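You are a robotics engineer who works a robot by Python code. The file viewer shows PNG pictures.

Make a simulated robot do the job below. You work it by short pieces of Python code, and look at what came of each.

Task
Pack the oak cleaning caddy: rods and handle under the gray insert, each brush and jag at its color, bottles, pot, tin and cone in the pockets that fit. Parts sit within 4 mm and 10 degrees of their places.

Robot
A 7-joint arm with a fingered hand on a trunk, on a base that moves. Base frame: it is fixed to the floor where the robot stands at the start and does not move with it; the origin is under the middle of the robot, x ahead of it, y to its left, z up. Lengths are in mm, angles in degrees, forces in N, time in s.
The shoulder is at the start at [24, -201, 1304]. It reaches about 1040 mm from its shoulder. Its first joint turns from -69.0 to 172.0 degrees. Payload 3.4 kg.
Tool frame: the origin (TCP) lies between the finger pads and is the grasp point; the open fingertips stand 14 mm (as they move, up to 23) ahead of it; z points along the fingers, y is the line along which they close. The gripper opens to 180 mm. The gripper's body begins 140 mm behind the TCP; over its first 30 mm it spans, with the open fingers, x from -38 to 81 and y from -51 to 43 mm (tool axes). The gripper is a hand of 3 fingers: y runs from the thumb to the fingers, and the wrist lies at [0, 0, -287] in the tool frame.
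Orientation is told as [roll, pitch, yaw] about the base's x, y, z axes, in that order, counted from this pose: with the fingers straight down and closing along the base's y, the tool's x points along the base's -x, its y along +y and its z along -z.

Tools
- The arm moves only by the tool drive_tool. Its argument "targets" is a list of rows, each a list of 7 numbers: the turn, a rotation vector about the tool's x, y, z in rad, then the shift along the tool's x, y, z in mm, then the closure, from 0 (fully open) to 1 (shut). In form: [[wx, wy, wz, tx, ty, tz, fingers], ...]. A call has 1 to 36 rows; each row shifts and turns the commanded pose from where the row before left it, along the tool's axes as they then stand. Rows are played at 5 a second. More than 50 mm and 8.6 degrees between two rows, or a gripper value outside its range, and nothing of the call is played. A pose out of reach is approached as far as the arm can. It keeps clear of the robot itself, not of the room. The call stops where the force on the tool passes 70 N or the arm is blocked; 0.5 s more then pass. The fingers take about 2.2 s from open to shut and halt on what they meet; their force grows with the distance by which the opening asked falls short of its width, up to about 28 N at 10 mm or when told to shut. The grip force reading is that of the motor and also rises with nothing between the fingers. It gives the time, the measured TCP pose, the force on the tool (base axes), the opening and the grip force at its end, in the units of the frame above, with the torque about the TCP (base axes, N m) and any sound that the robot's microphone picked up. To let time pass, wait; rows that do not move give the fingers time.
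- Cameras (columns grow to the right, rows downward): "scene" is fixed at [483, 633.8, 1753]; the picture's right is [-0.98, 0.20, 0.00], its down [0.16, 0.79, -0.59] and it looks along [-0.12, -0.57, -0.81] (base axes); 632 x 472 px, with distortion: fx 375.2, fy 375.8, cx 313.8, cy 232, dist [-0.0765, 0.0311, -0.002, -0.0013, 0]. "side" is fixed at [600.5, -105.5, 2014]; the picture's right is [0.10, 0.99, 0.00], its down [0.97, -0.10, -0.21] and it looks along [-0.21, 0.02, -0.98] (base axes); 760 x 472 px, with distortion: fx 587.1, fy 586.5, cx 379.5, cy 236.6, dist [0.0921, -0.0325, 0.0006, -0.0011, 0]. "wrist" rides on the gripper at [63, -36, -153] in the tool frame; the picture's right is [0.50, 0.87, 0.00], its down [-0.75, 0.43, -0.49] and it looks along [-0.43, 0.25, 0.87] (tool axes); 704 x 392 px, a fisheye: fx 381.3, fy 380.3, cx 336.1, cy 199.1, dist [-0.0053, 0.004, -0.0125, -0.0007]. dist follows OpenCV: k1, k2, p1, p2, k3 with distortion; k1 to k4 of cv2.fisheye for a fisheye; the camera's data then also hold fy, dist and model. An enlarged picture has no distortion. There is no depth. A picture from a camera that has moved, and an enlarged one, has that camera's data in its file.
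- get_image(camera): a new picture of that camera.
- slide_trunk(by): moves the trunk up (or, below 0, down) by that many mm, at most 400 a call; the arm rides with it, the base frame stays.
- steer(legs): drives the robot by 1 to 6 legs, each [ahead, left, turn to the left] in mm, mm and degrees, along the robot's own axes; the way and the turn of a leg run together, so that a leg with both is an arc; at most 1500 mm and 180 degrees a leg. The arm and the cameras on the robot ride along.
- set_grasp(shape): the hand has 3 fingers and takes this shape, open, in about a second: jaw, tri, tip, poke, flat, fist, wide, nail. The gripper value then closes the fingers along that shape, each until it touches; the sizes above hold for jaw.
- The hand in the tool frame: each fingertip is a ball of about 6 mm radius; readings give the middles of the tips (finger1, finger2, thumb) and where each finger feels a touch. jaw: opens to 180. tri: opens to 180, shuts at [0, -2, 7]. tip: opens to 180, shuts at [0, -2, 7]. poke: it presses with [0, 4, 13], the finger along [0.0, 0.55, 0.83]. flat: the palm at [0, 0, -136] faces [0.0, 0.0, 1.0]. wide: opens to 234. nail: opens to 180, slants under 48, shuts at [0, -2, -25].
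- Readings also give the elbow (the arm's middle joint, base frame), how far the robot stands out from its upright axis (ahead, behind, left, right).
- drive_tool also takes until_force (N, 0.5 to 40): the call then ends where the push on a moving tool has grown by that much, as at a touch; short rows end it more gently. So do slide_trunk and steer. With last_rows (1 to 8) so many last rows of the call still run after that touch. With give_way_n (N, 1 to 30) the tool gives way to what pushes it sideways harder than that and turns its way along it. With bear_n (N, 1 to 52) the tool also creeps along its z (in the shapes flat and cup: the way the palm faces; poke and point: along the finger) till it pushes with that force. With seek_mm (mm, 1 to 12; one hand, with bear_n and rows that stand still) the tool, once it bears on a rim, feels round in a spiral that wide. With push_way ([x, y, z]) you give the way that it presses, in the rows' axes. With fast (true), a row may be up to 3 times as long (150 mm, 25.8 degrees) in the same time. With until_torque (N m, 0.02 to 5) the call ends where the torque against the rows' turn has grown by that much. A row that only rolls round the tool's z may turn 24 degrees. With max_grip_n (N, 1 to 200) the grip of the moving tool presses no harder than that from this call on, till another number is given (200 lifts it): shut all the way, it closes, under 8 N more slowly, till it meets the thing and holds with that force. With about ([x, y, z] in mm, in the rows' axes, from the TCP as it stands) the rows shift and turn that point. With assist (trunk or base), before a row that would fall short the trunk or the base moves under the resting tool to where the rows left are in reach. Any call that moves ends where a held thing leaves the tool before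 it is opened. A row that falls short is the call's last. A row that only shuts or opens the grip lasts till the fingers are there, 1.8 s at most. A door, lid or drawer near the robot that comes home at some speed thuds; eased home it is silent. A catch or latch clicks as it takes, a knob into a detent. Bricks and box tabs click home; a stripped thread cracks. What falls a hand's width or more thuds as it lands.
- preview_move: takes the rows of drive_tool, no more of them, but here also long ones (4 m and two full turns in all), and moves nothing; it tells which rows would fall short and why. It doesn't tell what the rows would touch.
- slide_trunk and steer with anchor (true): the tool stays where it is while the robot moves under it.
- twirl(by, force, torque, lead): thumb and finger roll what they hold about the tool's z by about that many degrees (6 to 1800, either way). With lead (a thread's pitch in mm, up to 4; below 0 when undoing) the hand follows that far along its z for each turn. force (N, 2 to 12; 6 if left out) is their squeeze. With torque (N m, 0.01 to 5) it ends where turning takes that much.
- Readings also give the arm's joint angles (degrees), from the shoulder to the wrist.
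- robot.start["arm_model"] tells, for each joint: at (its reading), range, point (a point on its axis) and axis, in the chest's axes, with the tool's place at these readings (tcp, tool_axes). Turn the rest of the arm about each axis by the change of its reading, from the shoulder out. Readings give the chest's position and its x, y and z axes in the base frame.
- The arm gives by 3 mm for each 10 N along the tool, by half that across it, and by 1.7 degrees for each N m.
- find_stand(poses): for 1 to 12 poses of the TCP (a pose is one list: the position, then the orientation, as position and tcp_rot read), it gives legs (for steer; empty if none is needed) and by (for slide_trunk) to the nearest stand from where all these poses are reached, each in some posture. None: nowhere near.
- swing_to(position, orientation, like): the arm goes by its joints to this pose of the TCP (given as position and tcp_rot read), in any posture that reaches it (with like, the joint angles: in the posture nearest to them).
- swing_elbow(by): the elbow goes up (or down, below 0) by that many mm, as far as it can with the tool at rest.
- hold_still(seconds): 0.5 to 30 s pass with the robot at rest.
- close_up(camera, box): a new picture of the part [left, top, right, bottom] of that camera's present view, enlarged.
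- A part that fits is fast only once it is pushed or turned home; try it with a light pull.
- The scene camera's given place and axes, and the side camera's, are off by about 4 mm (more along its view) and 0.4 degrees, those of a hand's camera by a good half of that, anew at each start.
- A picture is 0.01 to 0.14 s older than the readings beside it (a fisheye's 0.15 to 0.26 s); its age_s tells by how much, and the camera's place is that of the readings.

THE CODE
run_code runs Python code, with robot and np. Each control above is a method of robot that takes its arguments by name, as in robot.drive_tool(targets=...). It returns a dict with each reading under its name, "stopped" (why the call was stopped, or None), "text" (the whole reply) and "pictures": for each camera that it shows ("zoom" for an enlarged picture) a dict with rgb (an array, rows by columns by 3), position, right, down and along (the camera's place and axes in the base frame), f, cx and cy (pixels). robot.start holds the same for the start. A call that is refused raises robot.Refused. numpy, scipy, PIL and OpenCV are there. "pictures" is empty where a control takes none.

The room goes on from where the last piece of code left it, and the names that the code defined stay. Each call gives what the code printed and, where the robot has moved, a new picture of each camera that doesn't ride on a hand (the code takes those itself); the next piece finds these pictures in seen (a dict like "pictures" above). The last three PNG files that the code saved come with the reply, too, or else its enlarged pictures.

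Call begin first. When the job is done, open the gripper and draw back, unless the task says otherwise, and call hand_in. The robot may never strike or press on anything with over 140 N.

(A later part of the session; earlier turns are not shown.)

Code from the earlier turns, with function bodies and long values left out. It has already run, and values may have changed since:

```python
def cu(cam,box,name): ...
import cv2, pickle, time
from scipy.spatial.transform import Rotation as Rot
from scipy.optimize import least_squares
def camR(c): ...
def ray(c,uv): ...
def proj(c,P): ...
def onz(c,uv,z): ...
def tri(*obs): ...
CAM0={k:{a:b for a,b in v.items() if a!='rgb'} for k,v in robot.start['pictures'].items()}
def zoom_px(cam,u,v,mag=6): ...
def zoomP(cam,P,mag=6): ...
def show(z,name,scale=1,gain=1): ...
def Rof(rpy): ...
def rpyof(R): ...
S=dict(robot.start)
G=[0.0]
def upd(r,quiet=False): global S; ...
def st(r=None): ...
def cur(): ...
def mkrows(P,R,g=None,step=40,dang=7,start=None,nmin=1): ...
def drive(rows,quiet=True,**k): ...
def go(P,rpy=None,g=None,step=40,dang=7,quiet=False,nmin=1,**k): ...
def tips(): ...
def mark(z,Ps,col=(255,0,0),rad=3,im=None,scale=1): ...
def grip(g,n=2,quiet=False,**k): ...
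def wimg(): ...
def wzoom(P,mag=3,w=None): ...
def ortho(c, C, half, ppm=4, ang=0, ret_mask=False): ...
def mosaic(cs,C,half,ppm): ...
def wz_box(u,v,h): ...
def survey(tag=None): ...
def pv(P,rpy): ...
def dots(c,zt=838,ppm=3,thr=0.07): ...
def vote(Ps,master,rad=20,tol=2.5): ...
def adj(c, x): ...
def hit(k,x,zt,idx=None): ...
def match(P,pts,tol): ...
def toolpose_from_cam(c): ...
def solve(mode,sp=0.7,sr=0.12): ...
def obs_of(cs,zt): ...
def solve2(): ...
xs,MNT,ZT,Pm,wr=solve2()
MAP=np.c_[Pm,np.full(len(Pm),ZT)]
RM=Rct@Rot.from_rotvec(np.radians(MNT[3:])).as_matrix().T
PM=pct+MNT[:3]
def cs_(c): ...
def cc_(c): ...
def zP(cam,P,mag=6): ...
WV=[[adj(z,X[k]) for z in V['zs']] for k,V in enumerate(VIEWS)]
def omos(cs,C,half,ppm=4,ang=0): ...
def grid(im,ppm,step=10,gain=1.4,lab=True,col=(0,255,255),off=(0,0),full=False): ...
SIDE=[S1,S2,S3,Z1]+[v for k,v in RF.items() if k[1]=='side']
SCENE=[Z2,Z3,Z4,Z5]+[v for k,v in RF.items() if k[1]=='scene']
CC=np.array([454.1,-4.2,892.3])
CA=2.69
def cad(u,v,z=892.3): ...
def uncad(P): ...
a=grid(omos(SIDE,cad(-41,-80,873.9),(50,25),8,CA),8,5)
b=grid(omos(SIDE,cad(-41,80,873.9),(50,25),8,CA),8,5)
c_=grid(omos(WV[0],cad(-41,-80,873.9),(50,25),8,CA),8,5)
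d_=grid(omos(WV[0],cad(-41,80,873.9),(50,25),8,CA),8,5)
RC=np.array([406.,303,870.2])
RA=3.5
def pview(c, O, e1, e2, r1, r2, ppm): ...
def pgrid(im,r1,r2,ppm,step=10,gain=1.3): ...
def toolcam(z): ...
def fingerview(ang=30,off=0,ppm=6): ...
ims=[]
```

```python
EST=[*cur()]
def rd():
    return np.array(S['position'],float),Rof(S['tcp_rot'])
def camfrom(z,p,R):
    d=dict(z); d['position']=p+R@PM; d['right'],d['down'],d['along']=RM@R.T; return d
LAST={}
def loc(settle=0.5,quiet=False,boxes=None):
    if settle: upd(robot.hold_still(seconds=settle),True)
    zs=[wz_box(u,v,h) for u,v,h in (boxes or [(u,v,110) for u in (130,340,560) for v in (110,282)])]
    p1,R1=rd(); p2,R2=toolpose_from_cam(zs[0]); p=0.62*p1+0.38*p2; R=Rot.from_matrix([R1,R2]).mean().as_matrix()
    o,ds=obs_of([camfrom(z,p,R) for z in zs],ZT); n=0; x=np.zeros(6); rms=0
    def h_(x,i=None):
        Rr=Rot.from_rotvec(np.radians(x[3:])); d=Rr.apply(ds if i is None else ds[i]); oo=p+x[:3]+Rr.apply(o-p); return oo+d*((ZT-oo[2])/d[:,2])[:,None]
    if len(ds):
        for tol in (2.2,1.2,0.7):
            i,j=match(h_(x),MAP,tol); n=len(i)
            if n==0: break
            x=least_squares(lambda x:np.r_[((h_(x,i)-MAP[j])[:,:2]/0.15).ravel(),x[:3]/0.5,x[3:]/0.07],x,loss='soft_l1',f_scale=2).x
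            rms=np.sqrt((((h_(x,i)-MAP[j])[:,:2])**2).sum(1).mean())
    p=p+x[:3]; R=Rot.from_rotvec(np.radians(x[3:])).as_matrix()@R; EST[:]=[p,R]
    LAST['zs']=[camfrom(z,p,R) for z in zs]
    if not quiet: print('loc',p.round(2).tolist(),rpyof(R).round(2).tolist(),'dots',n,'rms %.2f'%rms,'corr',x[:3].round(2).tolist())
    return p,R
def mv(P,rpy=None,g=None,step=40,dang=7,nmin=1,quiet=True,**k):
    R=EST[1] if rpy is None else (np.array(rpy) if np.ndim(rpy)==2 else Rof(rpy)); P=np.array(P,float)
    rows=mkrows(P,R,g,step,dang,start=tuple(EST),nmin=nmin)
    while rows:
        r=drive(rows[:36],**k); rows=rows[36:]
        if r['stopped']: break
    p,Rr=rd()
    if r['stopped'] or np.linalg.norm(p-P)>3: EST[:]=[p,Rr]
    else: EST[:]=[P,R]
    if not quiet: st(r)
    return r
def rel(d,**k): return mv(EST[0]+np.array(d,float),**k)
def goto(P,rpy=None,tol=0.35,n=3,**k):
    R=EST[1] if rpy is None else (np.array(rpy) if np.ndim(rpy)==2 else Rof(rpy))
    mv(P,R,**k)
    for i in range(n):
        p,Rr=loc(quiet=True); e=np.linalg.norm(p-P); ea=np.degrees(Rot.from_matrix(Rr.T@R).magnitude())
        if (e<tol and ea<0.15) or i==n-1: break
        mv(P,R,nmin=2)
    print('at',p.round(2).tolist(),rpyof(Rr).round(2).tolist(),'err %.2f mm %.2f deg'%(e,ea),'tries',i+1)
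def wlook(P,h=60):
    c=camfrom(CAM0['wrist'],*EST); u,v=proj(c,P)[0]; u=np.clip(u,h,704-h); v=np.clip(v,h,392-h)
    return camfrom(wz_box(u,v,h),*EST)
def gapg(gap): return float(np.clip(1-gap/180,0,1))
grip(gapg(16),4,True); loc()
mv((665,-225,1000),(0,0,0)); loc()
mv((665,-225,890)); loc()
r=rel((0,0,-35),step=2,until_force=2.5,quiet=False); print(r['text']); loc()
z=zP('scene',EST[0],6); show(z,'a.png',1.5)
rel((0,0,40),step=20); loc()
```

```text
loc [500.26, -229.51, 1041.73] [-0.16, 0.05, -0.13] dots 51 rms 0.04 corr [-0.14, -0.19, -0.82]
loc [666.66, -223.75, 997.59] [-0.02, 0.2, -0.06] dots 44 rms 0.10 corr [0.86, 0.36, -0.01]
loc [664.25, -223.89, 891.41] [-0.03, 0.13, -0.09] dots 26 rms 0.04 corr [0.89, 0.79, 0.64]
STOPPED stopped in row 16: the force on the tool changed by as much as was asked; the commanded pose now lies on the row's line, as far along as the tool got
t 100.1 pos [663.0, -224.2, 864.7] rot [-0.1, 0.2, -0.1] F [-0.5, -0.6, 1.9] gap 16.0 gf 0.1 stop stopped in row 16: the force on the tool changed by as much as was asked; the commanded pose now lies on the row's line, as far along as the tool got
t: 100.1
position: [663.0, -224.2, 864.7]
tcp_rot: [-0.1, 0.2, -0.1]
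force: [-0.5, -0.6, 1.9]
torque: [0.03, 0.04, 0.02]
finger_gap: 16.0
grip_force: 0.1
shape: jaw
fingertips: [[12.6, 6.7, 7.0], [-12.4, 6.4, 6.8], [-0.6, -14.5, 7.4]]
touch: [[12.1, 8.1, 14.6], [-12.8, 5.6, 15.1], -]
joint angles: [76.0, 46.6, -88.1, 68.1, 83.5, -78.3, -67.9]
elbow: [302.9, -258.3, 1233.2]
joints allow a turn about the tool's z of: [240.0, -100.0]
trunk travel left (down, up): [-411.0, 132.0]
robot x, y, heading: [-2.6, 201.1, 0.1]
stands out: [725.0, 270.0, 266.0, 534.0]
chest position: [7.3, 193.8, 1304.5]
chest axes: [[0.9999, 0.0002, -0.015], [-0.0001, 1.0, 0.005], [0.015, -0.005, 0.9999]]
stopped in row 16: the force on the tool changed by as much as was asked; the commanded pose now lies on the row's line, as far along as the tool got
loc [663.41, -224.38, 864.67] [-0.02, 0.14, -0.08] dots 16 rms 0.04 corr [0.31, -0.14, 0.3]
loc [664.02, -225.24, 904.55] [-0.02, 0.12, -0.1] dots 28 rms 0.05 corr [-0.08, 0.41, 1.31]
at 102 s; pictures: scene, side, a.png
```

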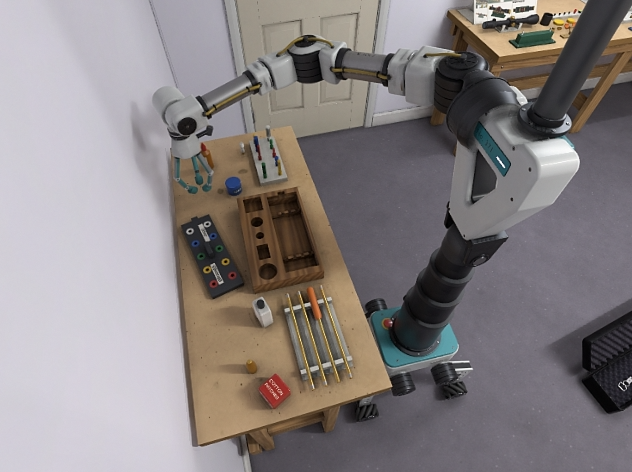

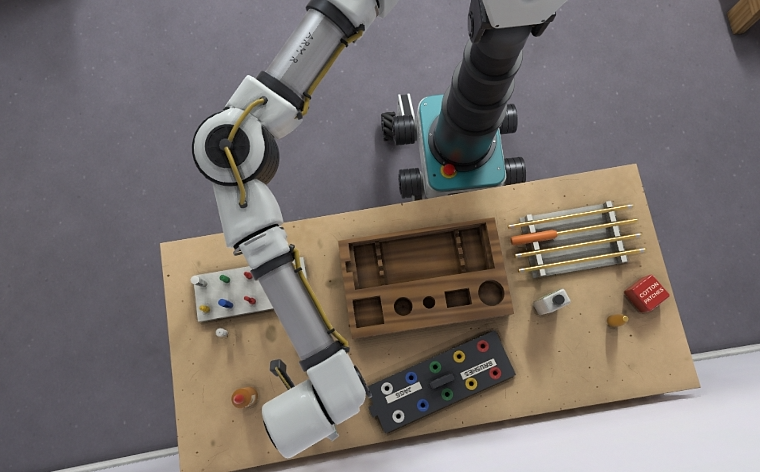

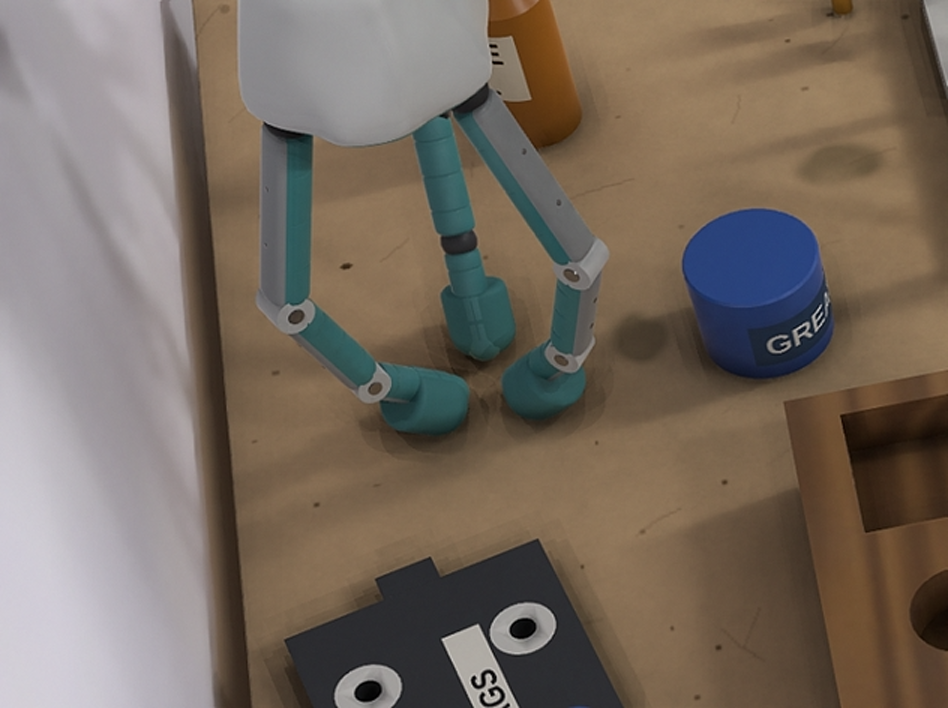

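```python
mv((600,-200,1020),(0,0,0))
RC=np.array([406.2,303.4,870.2]); RA=3.76
def rack(u,v,z=870.2):
    a=np.radians(RA); return np.array([RC[0]+u*np.cos(a)-v*np.sin(a),RC[1]+u*np.sin(a)+v*np.cos(a),z])
ims=[grid(omos(c,RC,(55,15),8,RA),8,5,gain=1.0) for c in (SIDE,SCENE,WV[5],WV[6],WV[7],WV[4])]
show(np.hstack(ims),'a.png')
print([c[0]['position'] for c in (SIDE,SCENE,WV[5],WV[6],WV[7],WV[4])])
def Rlean(yaw,lean):
    # lean>0: wrist moves to the thumb side (away from the wall at the fingers)
    return Rof((0,0,yaw))@Rot.from_euler('x',-lean,degrees=True).as_matrix()
for yaw,P in((CA+90,cad(-71,0,886)),(CA-90,cad(-11,-12,886))):
    R=Rlean(yaw,28); print(R[:,2].round(2).tolist(),R[:,1].round(2).tolist(),rpyof(R))
    p0=np.array([420,100,980.]); r0=Rof((0,0,yaw))
    rows=mkrows(p0,r0,step=100,dang=20)+mkrows(P+[0,0,60],R,start=(p0,r0),step=60,dang=15)+mkrows(P,R,start=(P+[0,0,60],R))
    print(robot.preview_move(targets=rows)['text'])
```

```text
[array([ 601. , -109.7, 2013. ]), array([ 485.9,  630.8, 1751.4]), array([ 465.5,  366.5, 1175.7]), array([ 384.8,  265.2, 1175.8]), array([ 513.7,  186. , 1175.6]), array([ 637.1,  104.8, 1175.2])]
[-0.47, -0.02, -0.88] [-0.88, -0.04, 0.47] [28.   0.  92.7]
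every row is in reach
fingertips at the last pose, as now bent (base frame): [[374.0, -18.0, 882.0], [373.0, 8.0, 883.0], [393.0, -4.0, 872.0]]
[0.47, 0.02, -0.88] [0.88, 0.04, 0.47] [ 28.    0.  -87.3]
would fall short: row 7, 8 (row 7: joint 4, 6 at its end (1 is at the shoulder); short by 14.0 mm and 3.0 degrees; another posture of the arm reaches the last pose; with assist the robot looks for a place from which the rows are in reach)
fingertips at the last pose, as now bent (base frame): [[453.0, -1.0, 882.0], [454.0, -27.0, 883.0], [434.0, -14.0, 872.0]]
at 104 s; pictures: scene, side, a.png
```

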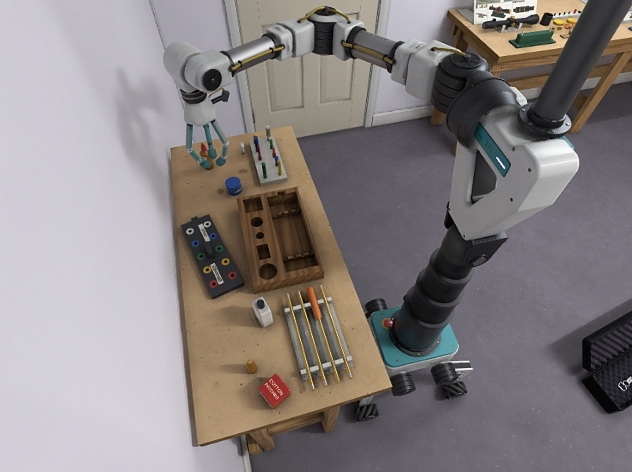

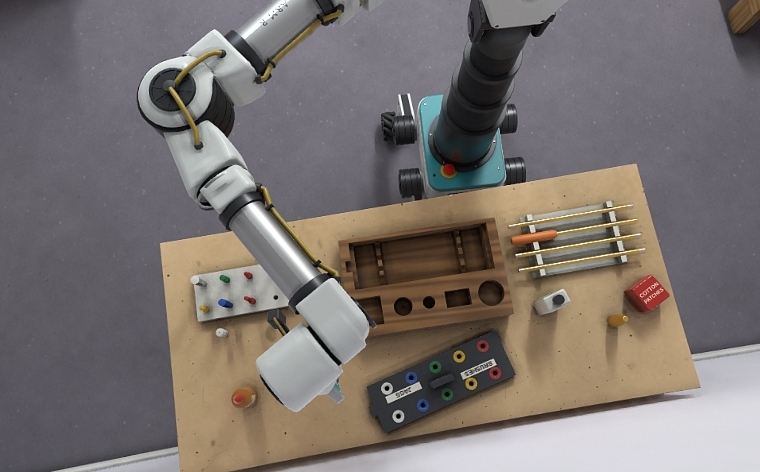

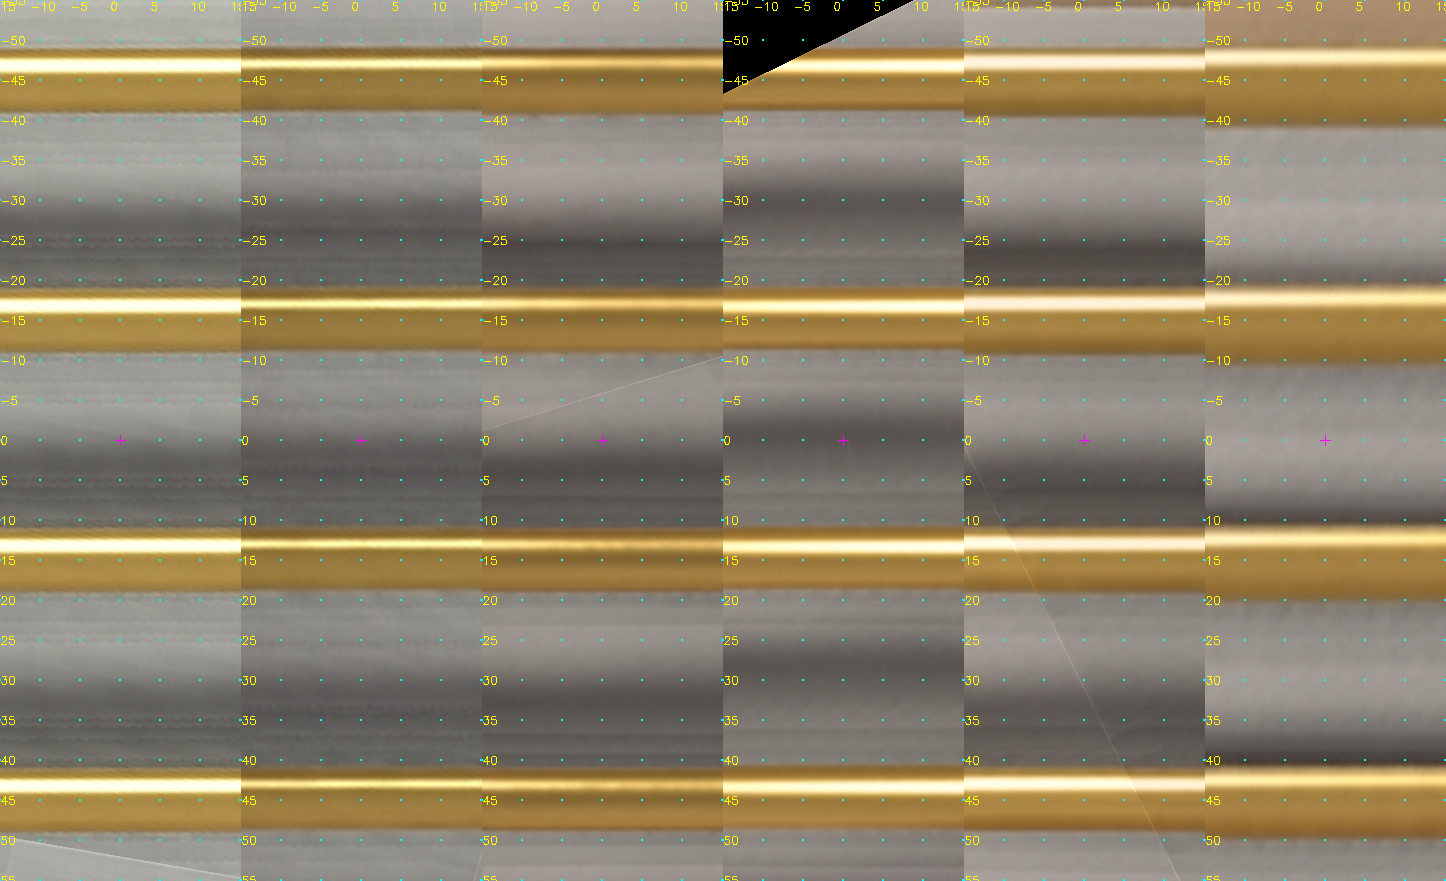

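```python
RC[2]=869.8
grip(gapg(24),3)
mv((450,150,1020),(0,0,RA+90))
mv(rack(-49.2,0,960),(0,0,RA+90))
goto(rack(-49.2,0,900),(0,0,RA+90))
def tipsE(): return EST[0]+np.array(S['fingertips'])@EST[1].T
z=wlook(rack(-45,0,880),90); show(mark(z,np.vstack([tipsE(),[rack(-45,v,869.8) for v in range(-40,41,10)]])),'a.png',1.2)
print(S['joint angles'])
```

```text
t 104.6 pos [599.1, -203.5, 1020.2] rot [0.5, -0.2, 0.3] F [0.2, 0.1, 0.0] gap 23.6 gf 0.0 stop None
  tips [[16.6, 8.9, 8.0], [-15.5, 8.5, 6.7], [-0.5, -18.6, 7.7]]
at [357.9, 299.6, 899.02] [-0.1, 0.22, 93.96] err 1.38 mm 0.31 deg tries 3
[76.2, 13.9, -98.1, 123.8, 71.8, -88.8, -72.9]
at 114 s; pictures: scene, side, a.png
```

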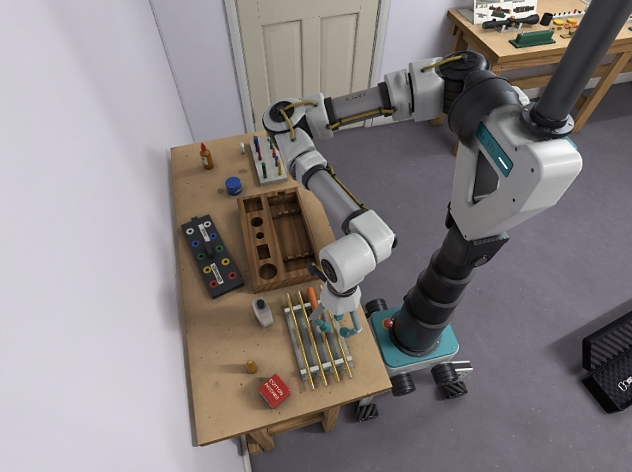

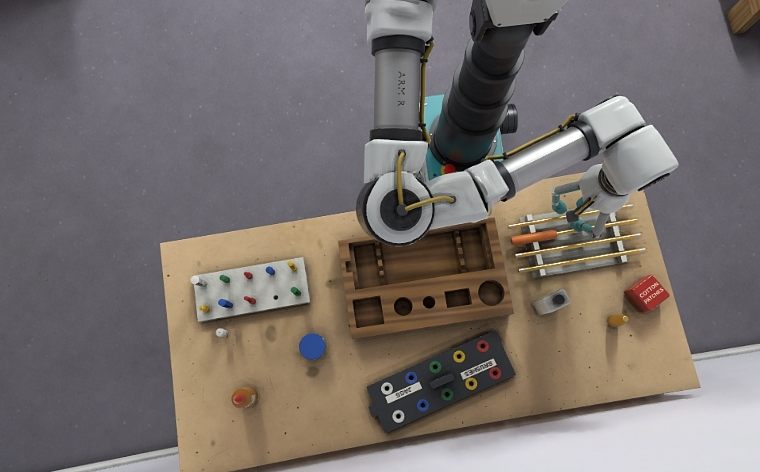

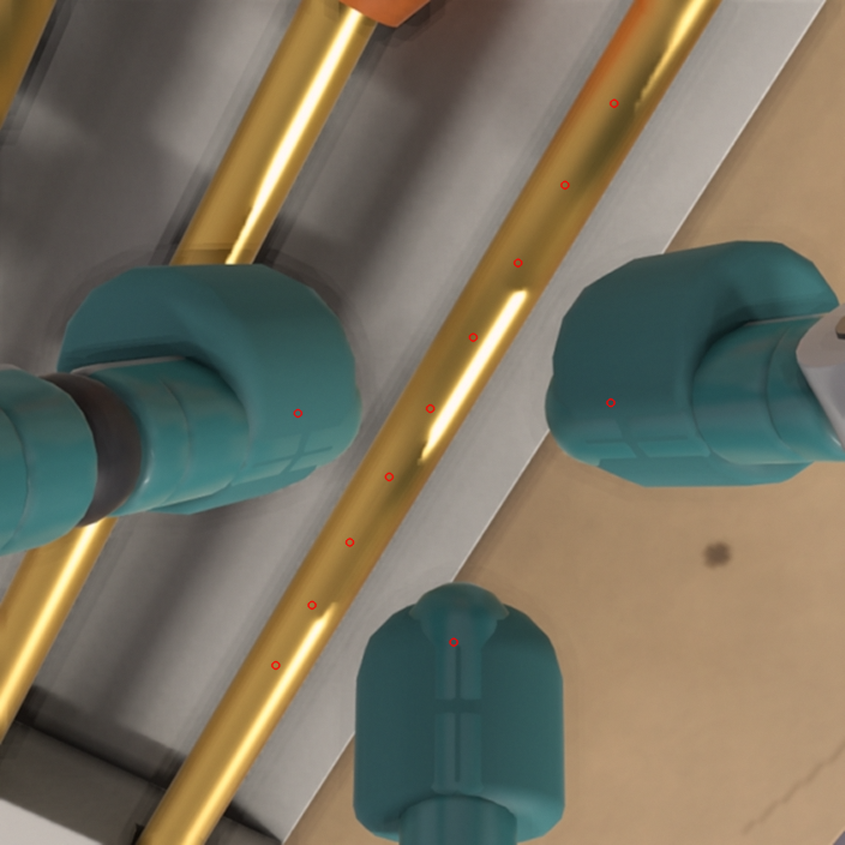

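```python
p0,Rr=loc()
for d in [(0,0,0),(-1,0,0),(0,0,0),(-1,0,0),(1,0,0),(1,0,0),(0,1,0),(0,-1,0),(0,0,1),(0,0,5),(0,0,-5)]:
    pa=EST[0].copy(); Ra=EST[1].copy(); rel(d,nmin=2); pb,Rb=loc(quiet=True)
    print(d,(pb-pa).round(2).tolist(),np.degrees(Rot.from_matrix(Rb@Ra.T).as_rotvec()).round(2).tolist(),'read',S['position'],S['joint angles'])
```

```text
loc [357.42, 299.9, 899.21] [-0.09, 0.21, 93.99] dots 10 rms 0.05 corr [-0.86, 0.45, -0.12]
(0, 0, 0) [0.03, -0.01, 0.02] [-0.0, -0.0, -0.0] read [358.1, 299.4, 899.3] [76.2, 13.9, -98.1, 123.8, 71.8, -88.8, -72.9]
(-1, 0, 0) [0.01, -0.03, -0.01] [0.0, -0.0, -0.0] read [358.1, 299.3, 899.3] [76.2, 13.9, -98.1, 123.8, 71.8, -88.8, -72.9]
(0, 0, 0) [-0.02, 0.02, 0.0] [-0.0, 0.0, 0.0] read [358.1, 299.4, 899.3] [76.2, 13.9, -98.1, 123.8, 71.8, -88.8, -72.9]
(-1, 0, 0) [-0.95, -0.62, 0.16] [0.03, 0.0, 0.0] read [357.8, 299.0, 900.0] [76.2, 14.0, -98.1, 124.0, 71.7, -88.9, -72.7]
(1, 0, 0) [-0.02, 0.03, 0.02] [0.0, -0.0, -0.0] read [357.8, 299.0, 900.0] [76.2, 14.0, -98.1, 124.0, 71.7, -88.9, -72.7]
(1, 0, 0) [1.1, 0.13, 0.21] [-0.02, -0.04, -0.01] read [357.9, 300.0, 898.1] [76.2, 14.0, -98.1, 123.8, 71.8, -88.8, -72.9]
(0, 1, 0) [0.56, 1.24, 0.31] [-0.01, 0.06, 0.01] read [359.4, 301.5, 899.5] [76.2, 13.8, -98.0, 123.6, 71.9, -88.8, -72.9]
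(0, -1, 0) [-0.03, -1.42, -0.62] [0.02, -0.03, -0.02] read [359.0, 299.2, 899.2] [76.2, 14.0, -98.1, 123.8, 71.8, -88.8, -73.0]
(0, 0, 1) [-0.41, 0.62, 1.36] [-0.01, 0.01, 0.02] read [357.8, 299.6, 901.1] [76.3, 13.9, -98.0, 123.8, 71.9, -88.9, -72.9]
(0, 0, 5) [0.16, 0.4, 4.19] [0.02, -0.03, -0.01] read [357.7, 299.7, 904.4] [76.6, 14.0, -97.5, 124.1, 72.5, -89.2, -72.8]
(0, 0, -5) [-0.4, -0.18, -4.51] [-0.01, 0.02, 0.0] read [357.6, 300.4, 899.8] [76.3, 13.9, -98.0, 123.8, 71.9, -88.9, -72.8]
at 127 s; pictures: scene, side, 435_zoom.png, 436_zoom.png, 437_zoom.png
```

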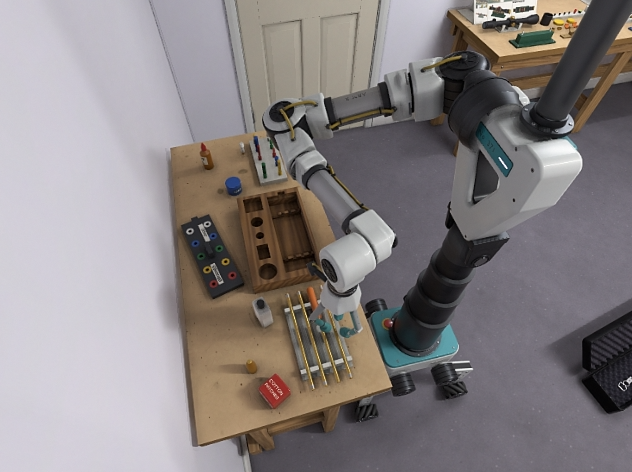

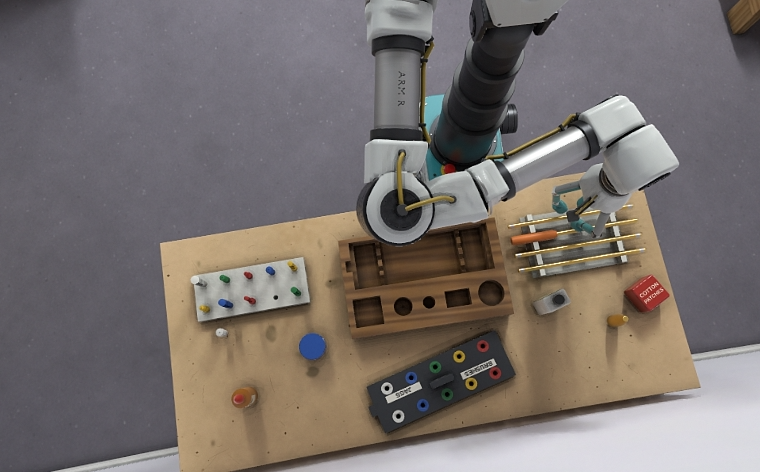

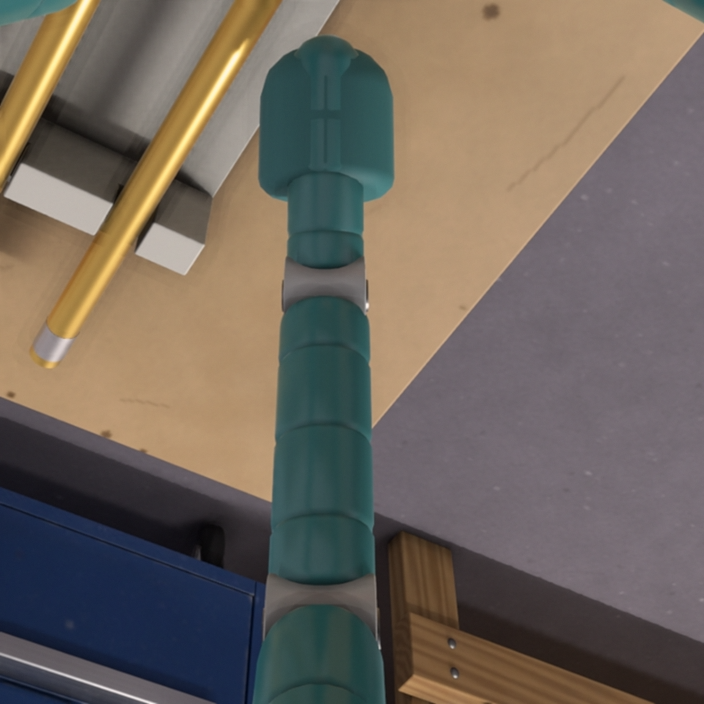

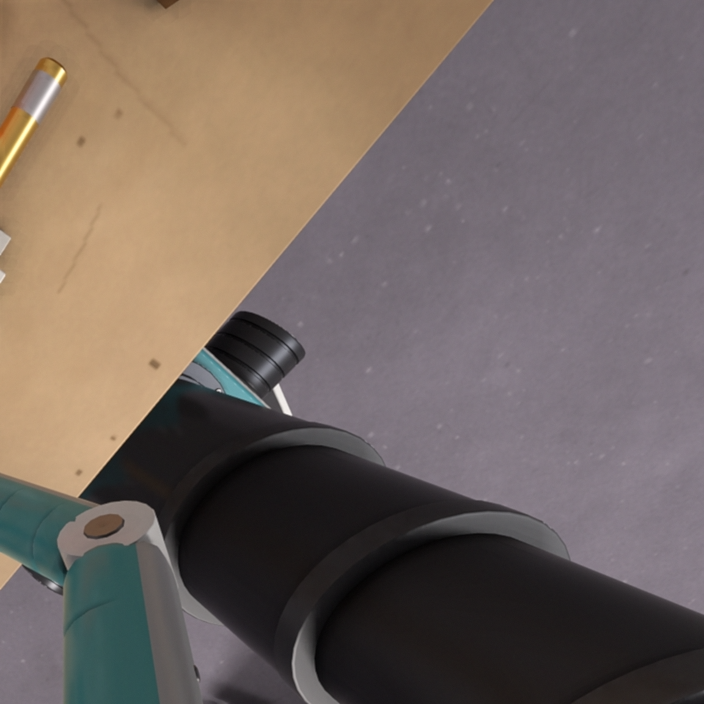

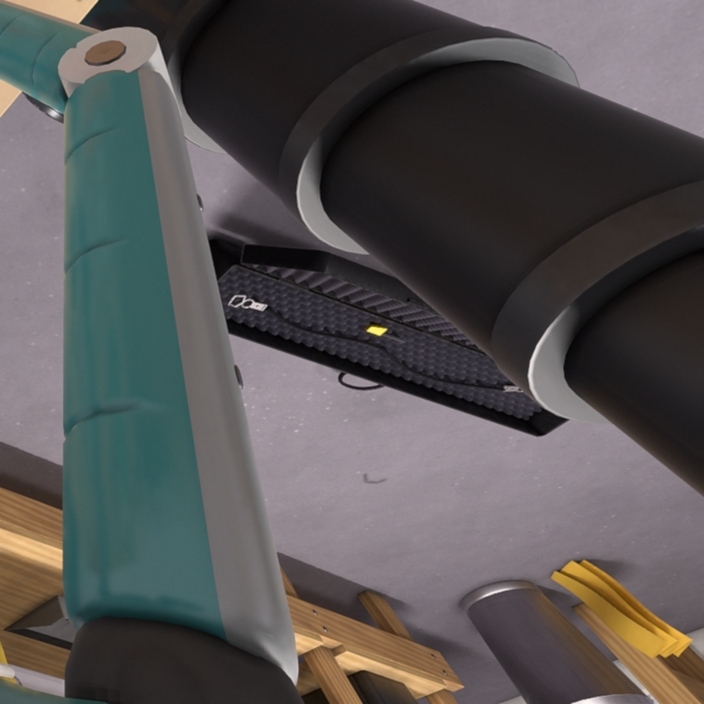

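```python
def unrack(P):
    a=np.radians(RA); d=np.array(P)-RC; return np.array([d[0]*np.cos(a)+d[1]*np.sin(a),-d[0]*np.sin(a)+d[1]*np.cos(a),P[2]])
r=mv(rack(-49.2,0,876.5),(0,0,RA+90),step=4,until_force=3,quiet=False); p,_=loc(); print(unrack(p), r.get('touch'))
z=wlook(rack(-45,0,869.8),90); show(mark(z,np.vstack([tipsE(),[rack(-45,v,869.8) for v in range(-40,41,10)]])),'a.png',1.0)
```

```text
t 128.5 pos [359.1, 299.3, 876.2] rot [0.0, 0.3, 93.5] F [0.7, 0.3, 0.3] gap 23.6 gf 0.0 stop None
loc [358.32, 299.23, 876.13] [0.01, 0.2, 93.46] dots 7 rms 0.03 corr [-0.64, -0.56, -0.03]
[-48.   -1.  876.1] None
at 129 s; pictures: scene, side, a.png
```

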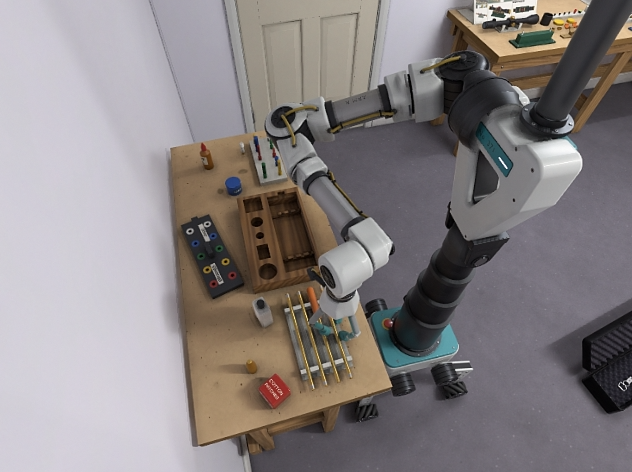

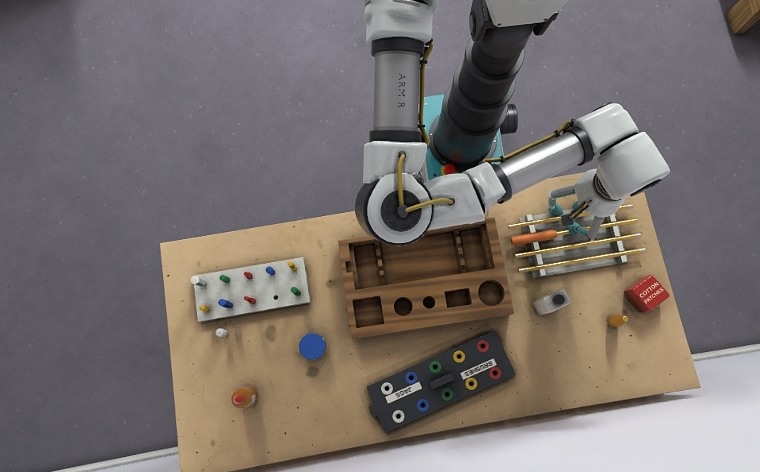

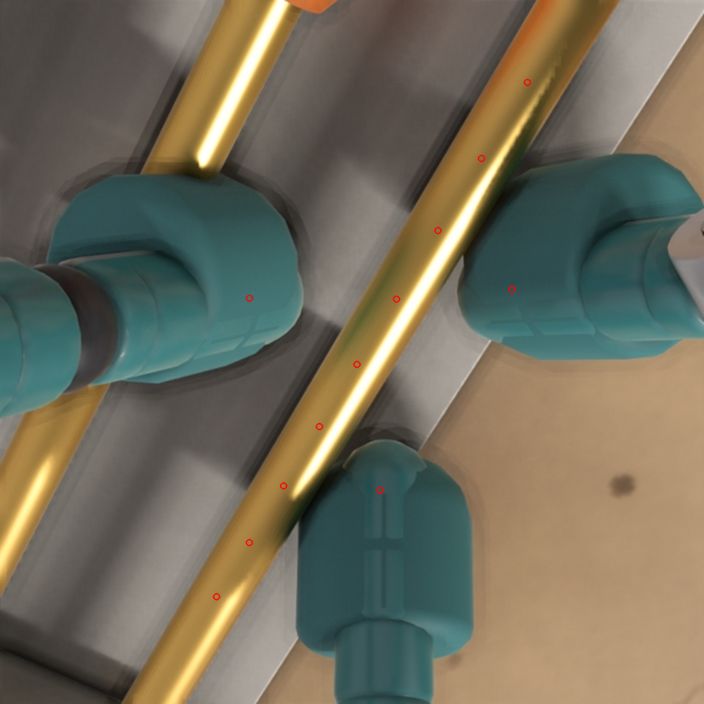

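```python
r=grip(1.0,4,max_grip_n=12); print(r.get('touch'))
p,_=loc(); print(unrack(p), S['force'],S['finger_gap'],S['grip_force'],S['fingertips'],S.get('touch'))
z=wlook(rack(-45,0,869.8),90); show(mark(z,np.vstack([tipsE(),[rack(-45,v,869.8) for v in range(-40,41,10)]])),'a.png',1.0)
```

```text
t 130.8 pos [359.2, 299.2, 875.8] rot [0.0, 0.3, 93.5] F [0.8, -0.2, -0.3] gap 4.1 gf 0.1 stop None
  tips [[6.0, 2.4, 7.1], [-4.3, 2.2, 7.3], [-0.4, -7.6, 6.2]]
None
loc [358.32, 299.18, 875.9] [0.01, 0.21, 93.46] dots 7 rms 0.03 corr [-0.73, -0.54, 0.04]
[-48.   -1.1 875.9] [0.1, -0.2, 0.4] 2.6 12.2 [[4.1, 1.5, 6.8], [-3.7, 0.8, 7.4], [0.0, -7.0, 5.8]] [None, [-12.1, 6.8, 14.2], None]
at 131 s; pictures: scene, side, a.png
```

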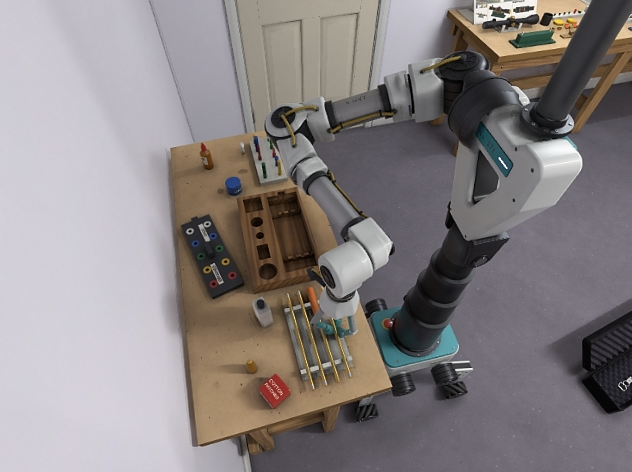

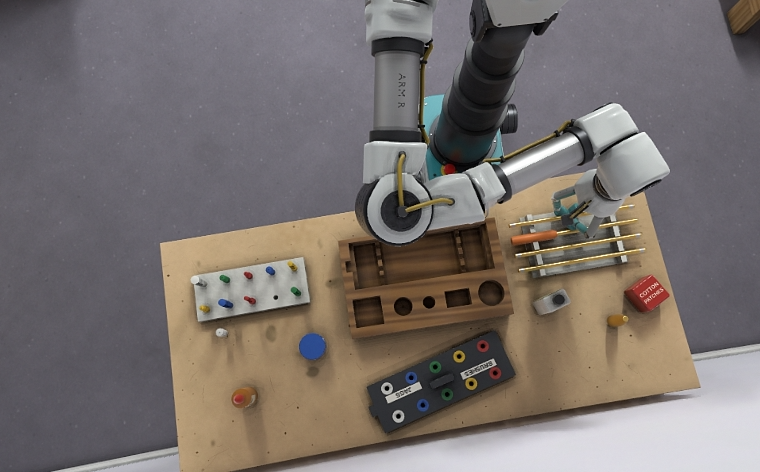

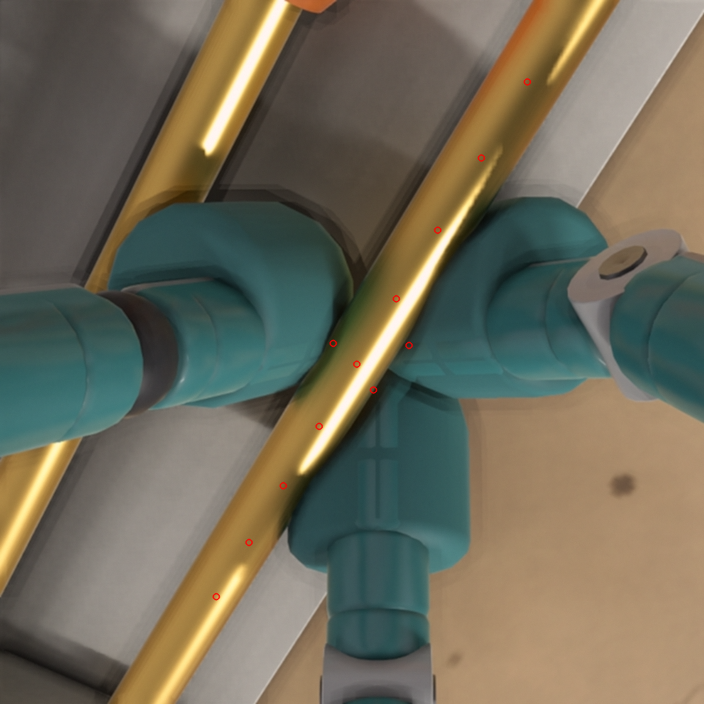

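```python
def upd(r,quiet=False):
    global S
    S={**S,'touch':None,**{k:v for k,v in r.items() if k!='pictures'}}
    if not quiet: st(r)
    return r
upd(robot.hold_still(seconds=0.5),True); print(S['text'])
z=zP('scene',rack(-45,0,880),5); show(mark(z,[rack(-45,v,869.8) for v in (-125,-80,0,80,125)]),'a.png',1.7)
z=wlook(rack(-45,100,869.8),70); show(mark(z,[rack(-45,v,869.8) for v in (60,80,100,125)]),'b.png',1.0)
z=wlook(rack(-45,0,869.8),35); show(mark(z,tipsE()),'c.png',1.0,1.4)
```

```text
t: 131.8
position: [359.2, 299.3, 875.8]
tcp_rot: [0.0, 0.3, 93.5]
force: [-1.1, 0.0, -0.4]
mean force: [-0.12, -0.31, -0.17]
torque: [-0.05, 0.0, -0.01]
finger_gap: 1.3
grip_force: 12.1
shape: jaw
fingertips: [[5.7, 2.0, 6.7], [-3.9, 1.8, 6.4], [0.1, -7.8, 7.0]]
joint angles: [74.3, 14.0, -100.1, 122.3, 69.0, -87.3, -73.2]
elbow: [388.4, -62.4, 1193.9]
trunk travel left (down, up): [-411.0, 132.0]
robot x, y, heading: [-2.5, 201.1, 0.1]
stands out: [469.0, 269.0, 266.0, 338.0]
chest position: [7.3, 197.7, 1305.6]
chest axes: [[0.9999, 0.0001, -0.0142], [-0.0001, 1.0, 0.0021], [0.0142, -0.0021, 0.9999]]
at 132 s; pictures: scene, side, a.png, b.png, c.png
```

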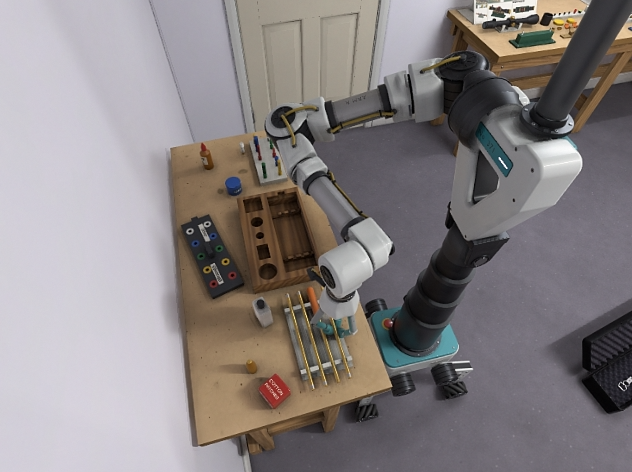

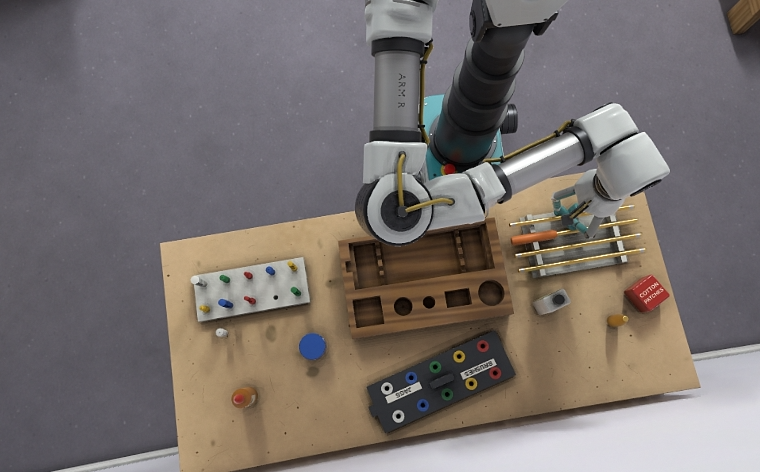

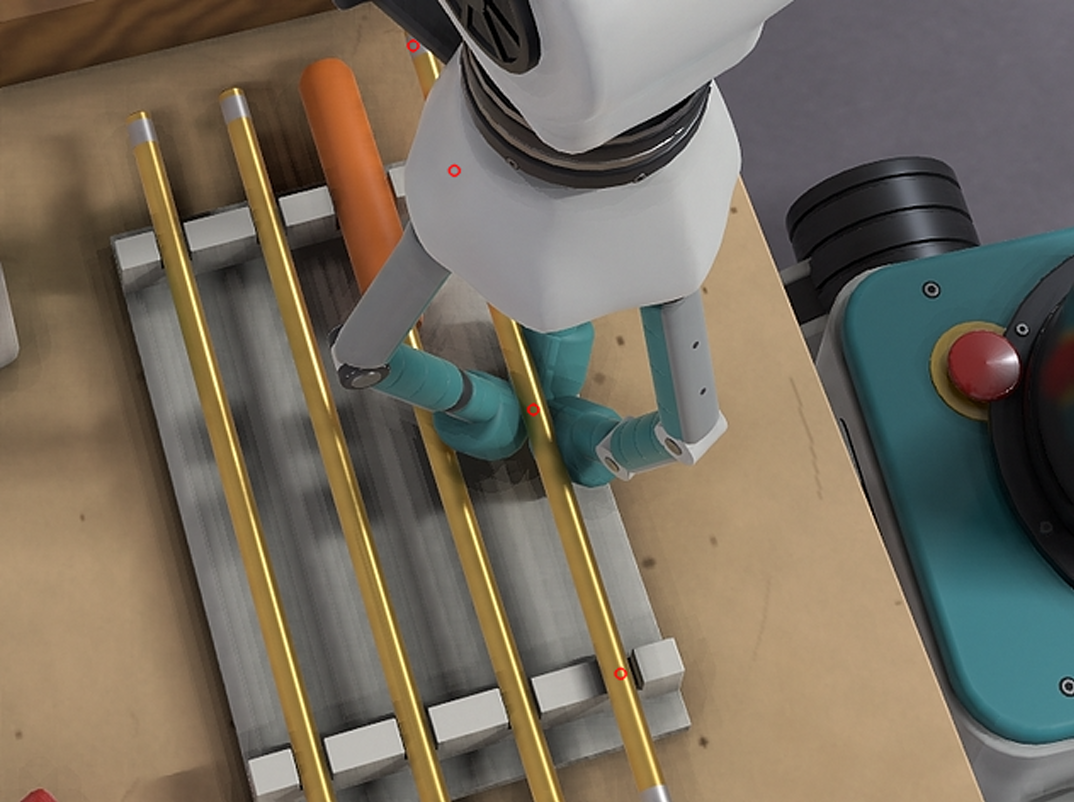

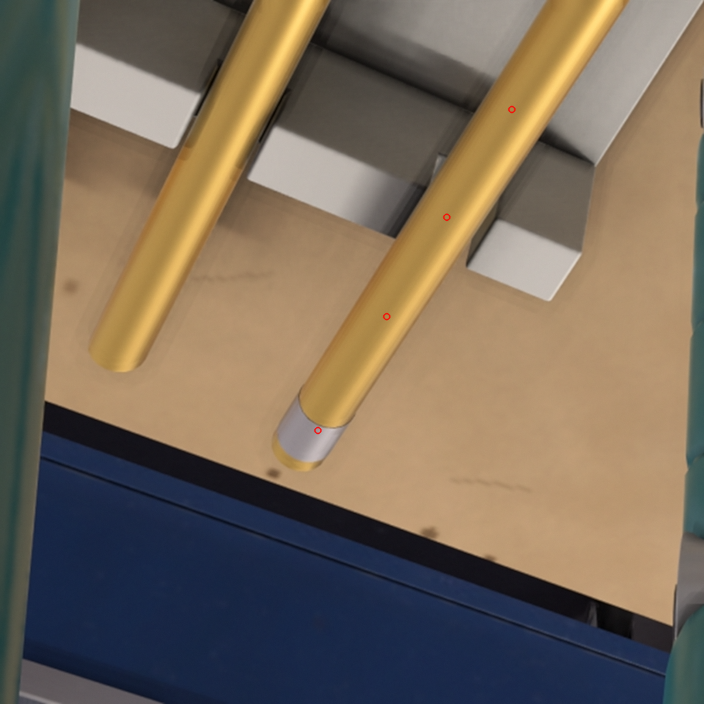

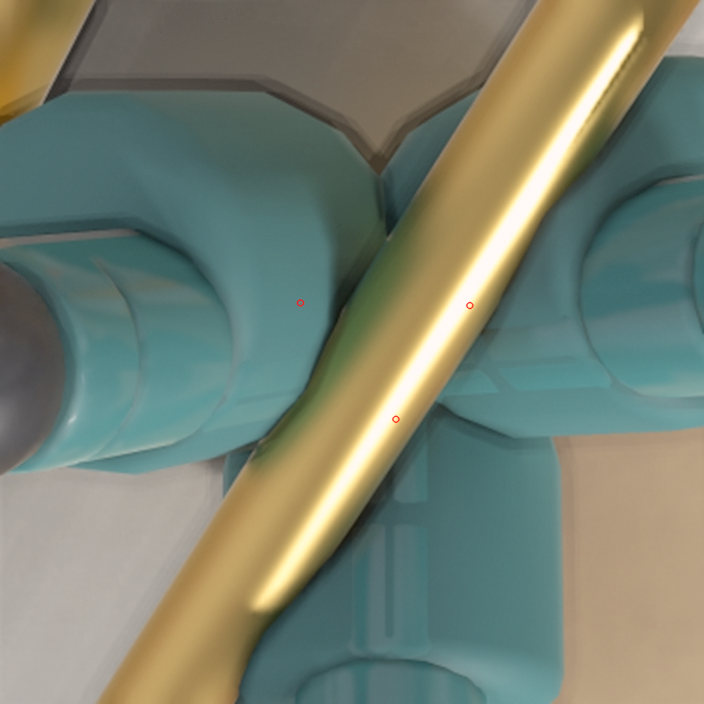

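```python
drive([[0,0,0,0,0,0,gapg(x)] for x in (4,4,8,8,12,12,16,16,20,20,24,24)]); st()
p,_=loc(); print(unrack(p))
z=wlook(rack(-45,0,869.8),150); show(mark(z,[rack(-45,v,869.8) for v in (-60,-40,0,40,80,125)]),'a.png',1.0)
mv(rack(-48.5,0,879),(0,0,RA+90),nmin=2); p,_=loc(); print(unrack(p))
for x in (20.5,17,13.5,10):
    r=grip(gapg(x),4,True); upd(robot.hold_still(seconds=0.5),True); print(x,S['finger_gap'],S['grip_force'],S['fingertips'],S['touch'],S.get('mean force'))
z=wlook(rack(-45,0,869.8),90); show(mark(z,np.vstack([tipsE(),[rack(-45,v,869.8) for v in range(-40,41,10)]])),'b.png',1.0)
```

```text
t 134.7 pos [359.1, 299.3, 876.2] rot [0.0, 0.3, 93.5] F [0.0, -1.0, -0.1] gap 24.5 gf 0.1 stop None
loc [358.33, 299.23, 876.18] [0.01, 0.2, 93.46] dots 7 rms 0.04 corr [-0.64, -0.56, 0.02]
[-48.   -1.  876.2]
loc [357.29, 299.67, 878.47] [0.03, 0.11, 93.95] dots 7 rms 0.05 corr [-0.41, 0.16, -0.25]
[-49.   -0.5 878.5]
20.5 21.3 0.1 [[15.2, 7.7, 6.7], [-13.5, 8.0, 6.9], [0.1, -17.6, 7.4]] None [0.07, -0.16, -0.36]
17 16.0 0.0 [[11.7, 6.5, 7.7], [-13.4, 6.9, 6.7], [-0.5, -15.7, 8.1]] None [0.33, -0.19, -0.16]
13.5 12.1 0.2 [[9.5, 5.8, 6.8], [-9.8, 5.1, 6.5], [-0.5, -12.8, 6.3]] [None, None, [0.2, -8.4, 7.9]] [0.44, -0.07, 0.67]
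10 10.9 1.9 [[6.2, 4.3, 5.7], [-6.1, 5.4, 6.0], [0.1, -11.8, 7.2]] [[4.8, 1.1, 7.2], [-5.3, 0.6, 7.0], [-0.4, -8.4, 7.7]] [0.97, -0.31, 1.6]
at 143 s; pictures: scene, side, a.png, b.png
```

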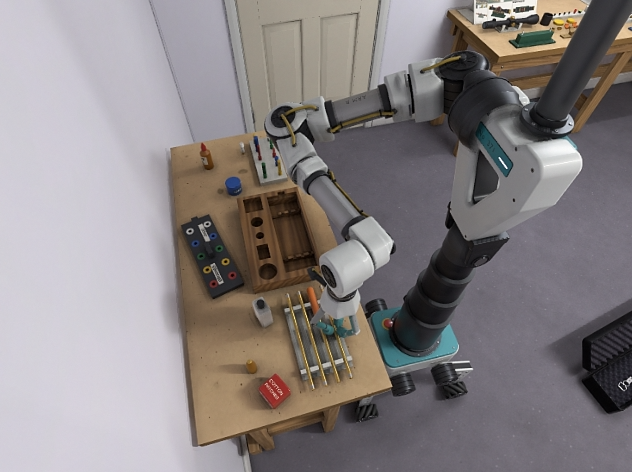

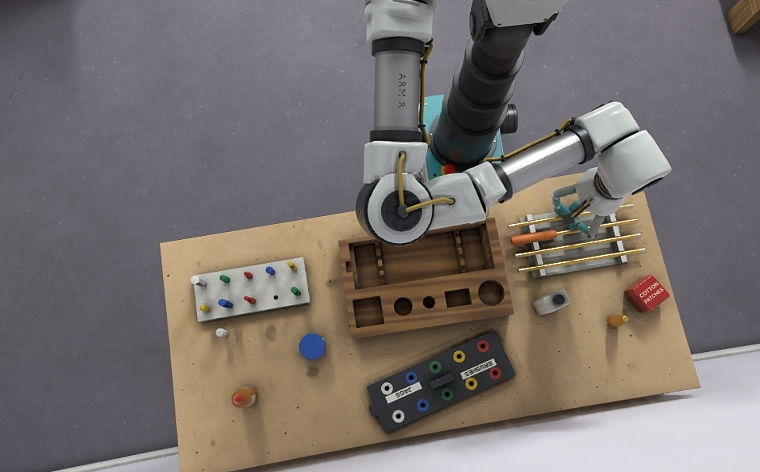

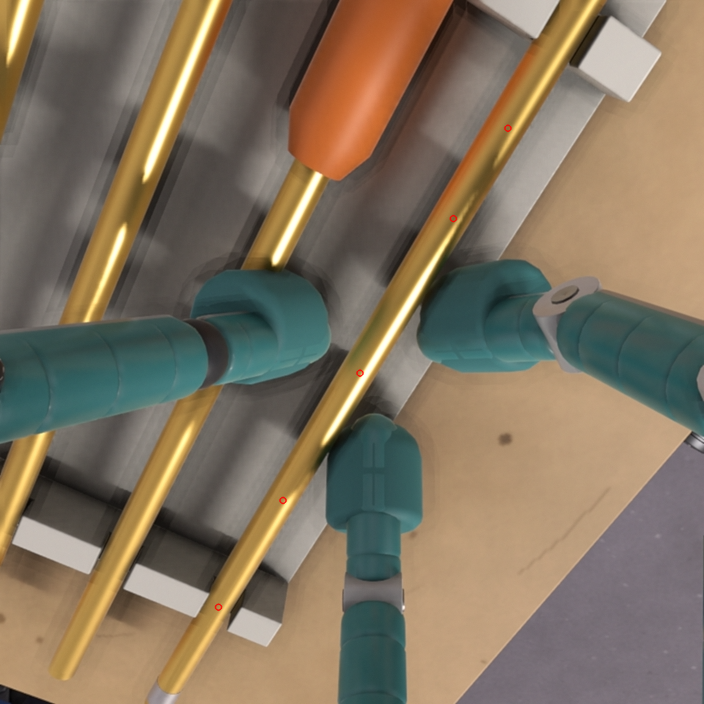

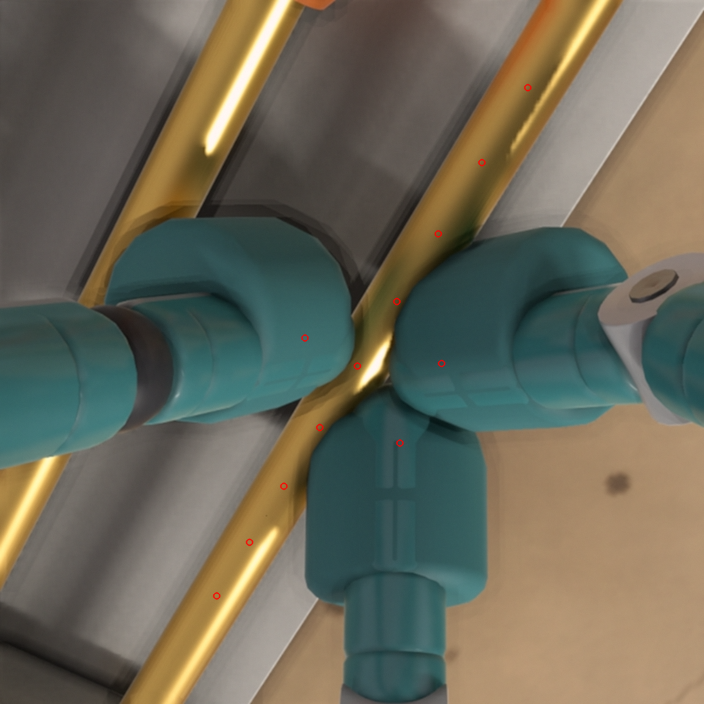

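```python
def feel(t=0.5):
    r=upd(robot.hold_still(seconds=t),True); print('  gap',S['finger_gap'],'gf',S['grip_force'],'tips',S['fingertips'],'touch',S['touch'],'F',r.get('mean force'),'T',S['torque'], r.get('sound') or '')
grip(1.0,4,True,max_grip_n=8); feel(1)
rel((0,0,4),step=2); feel(1); p,_=loc(); print(unrack(p))
z=wlook(rack(-45,0,869.8),150); show(mark(z,[rack(-45,v,869.8) for v in (-60,-40,0,40,80,125)]),'a.png',1.0)
```

```text
gap 10.7 gf 7.7 tips [[5.0, 3.4, 5.2], [-5.0, 3.8, 4.4], [-0.2, -11.3, 7.9]] touch [[3.0, 1.9, 5.4], [-2.7, 2.3, 6.2], [-0.1, -6.1, 7.1]] F [1.49, 0.05, 1.11] T [0.0, -0.02, 0.0] 
  gap 6.4 gf 5.2 tips [[4.3, 4.6, 5.6], [-4.6, 3.3, 6.4], [-0.2, -6.7, 6.0]] touch [[2.4, 1.3, 8.7], [-3.1, 1.5, 8.6], [0.6, -5.3, 9.8]] F [-0.23, 0.08, 2.05] T [0.0, -0.01, 0.04] 
loc [357.01, 300.53, 883.42] [-0.02, 0.13, 93.94] dots 7 rms 0.05 corr [0.17, -0.42, 0.39]
[-49.3   0.4 883.4]
at 148 s; pictures: scene, side, a.png
```

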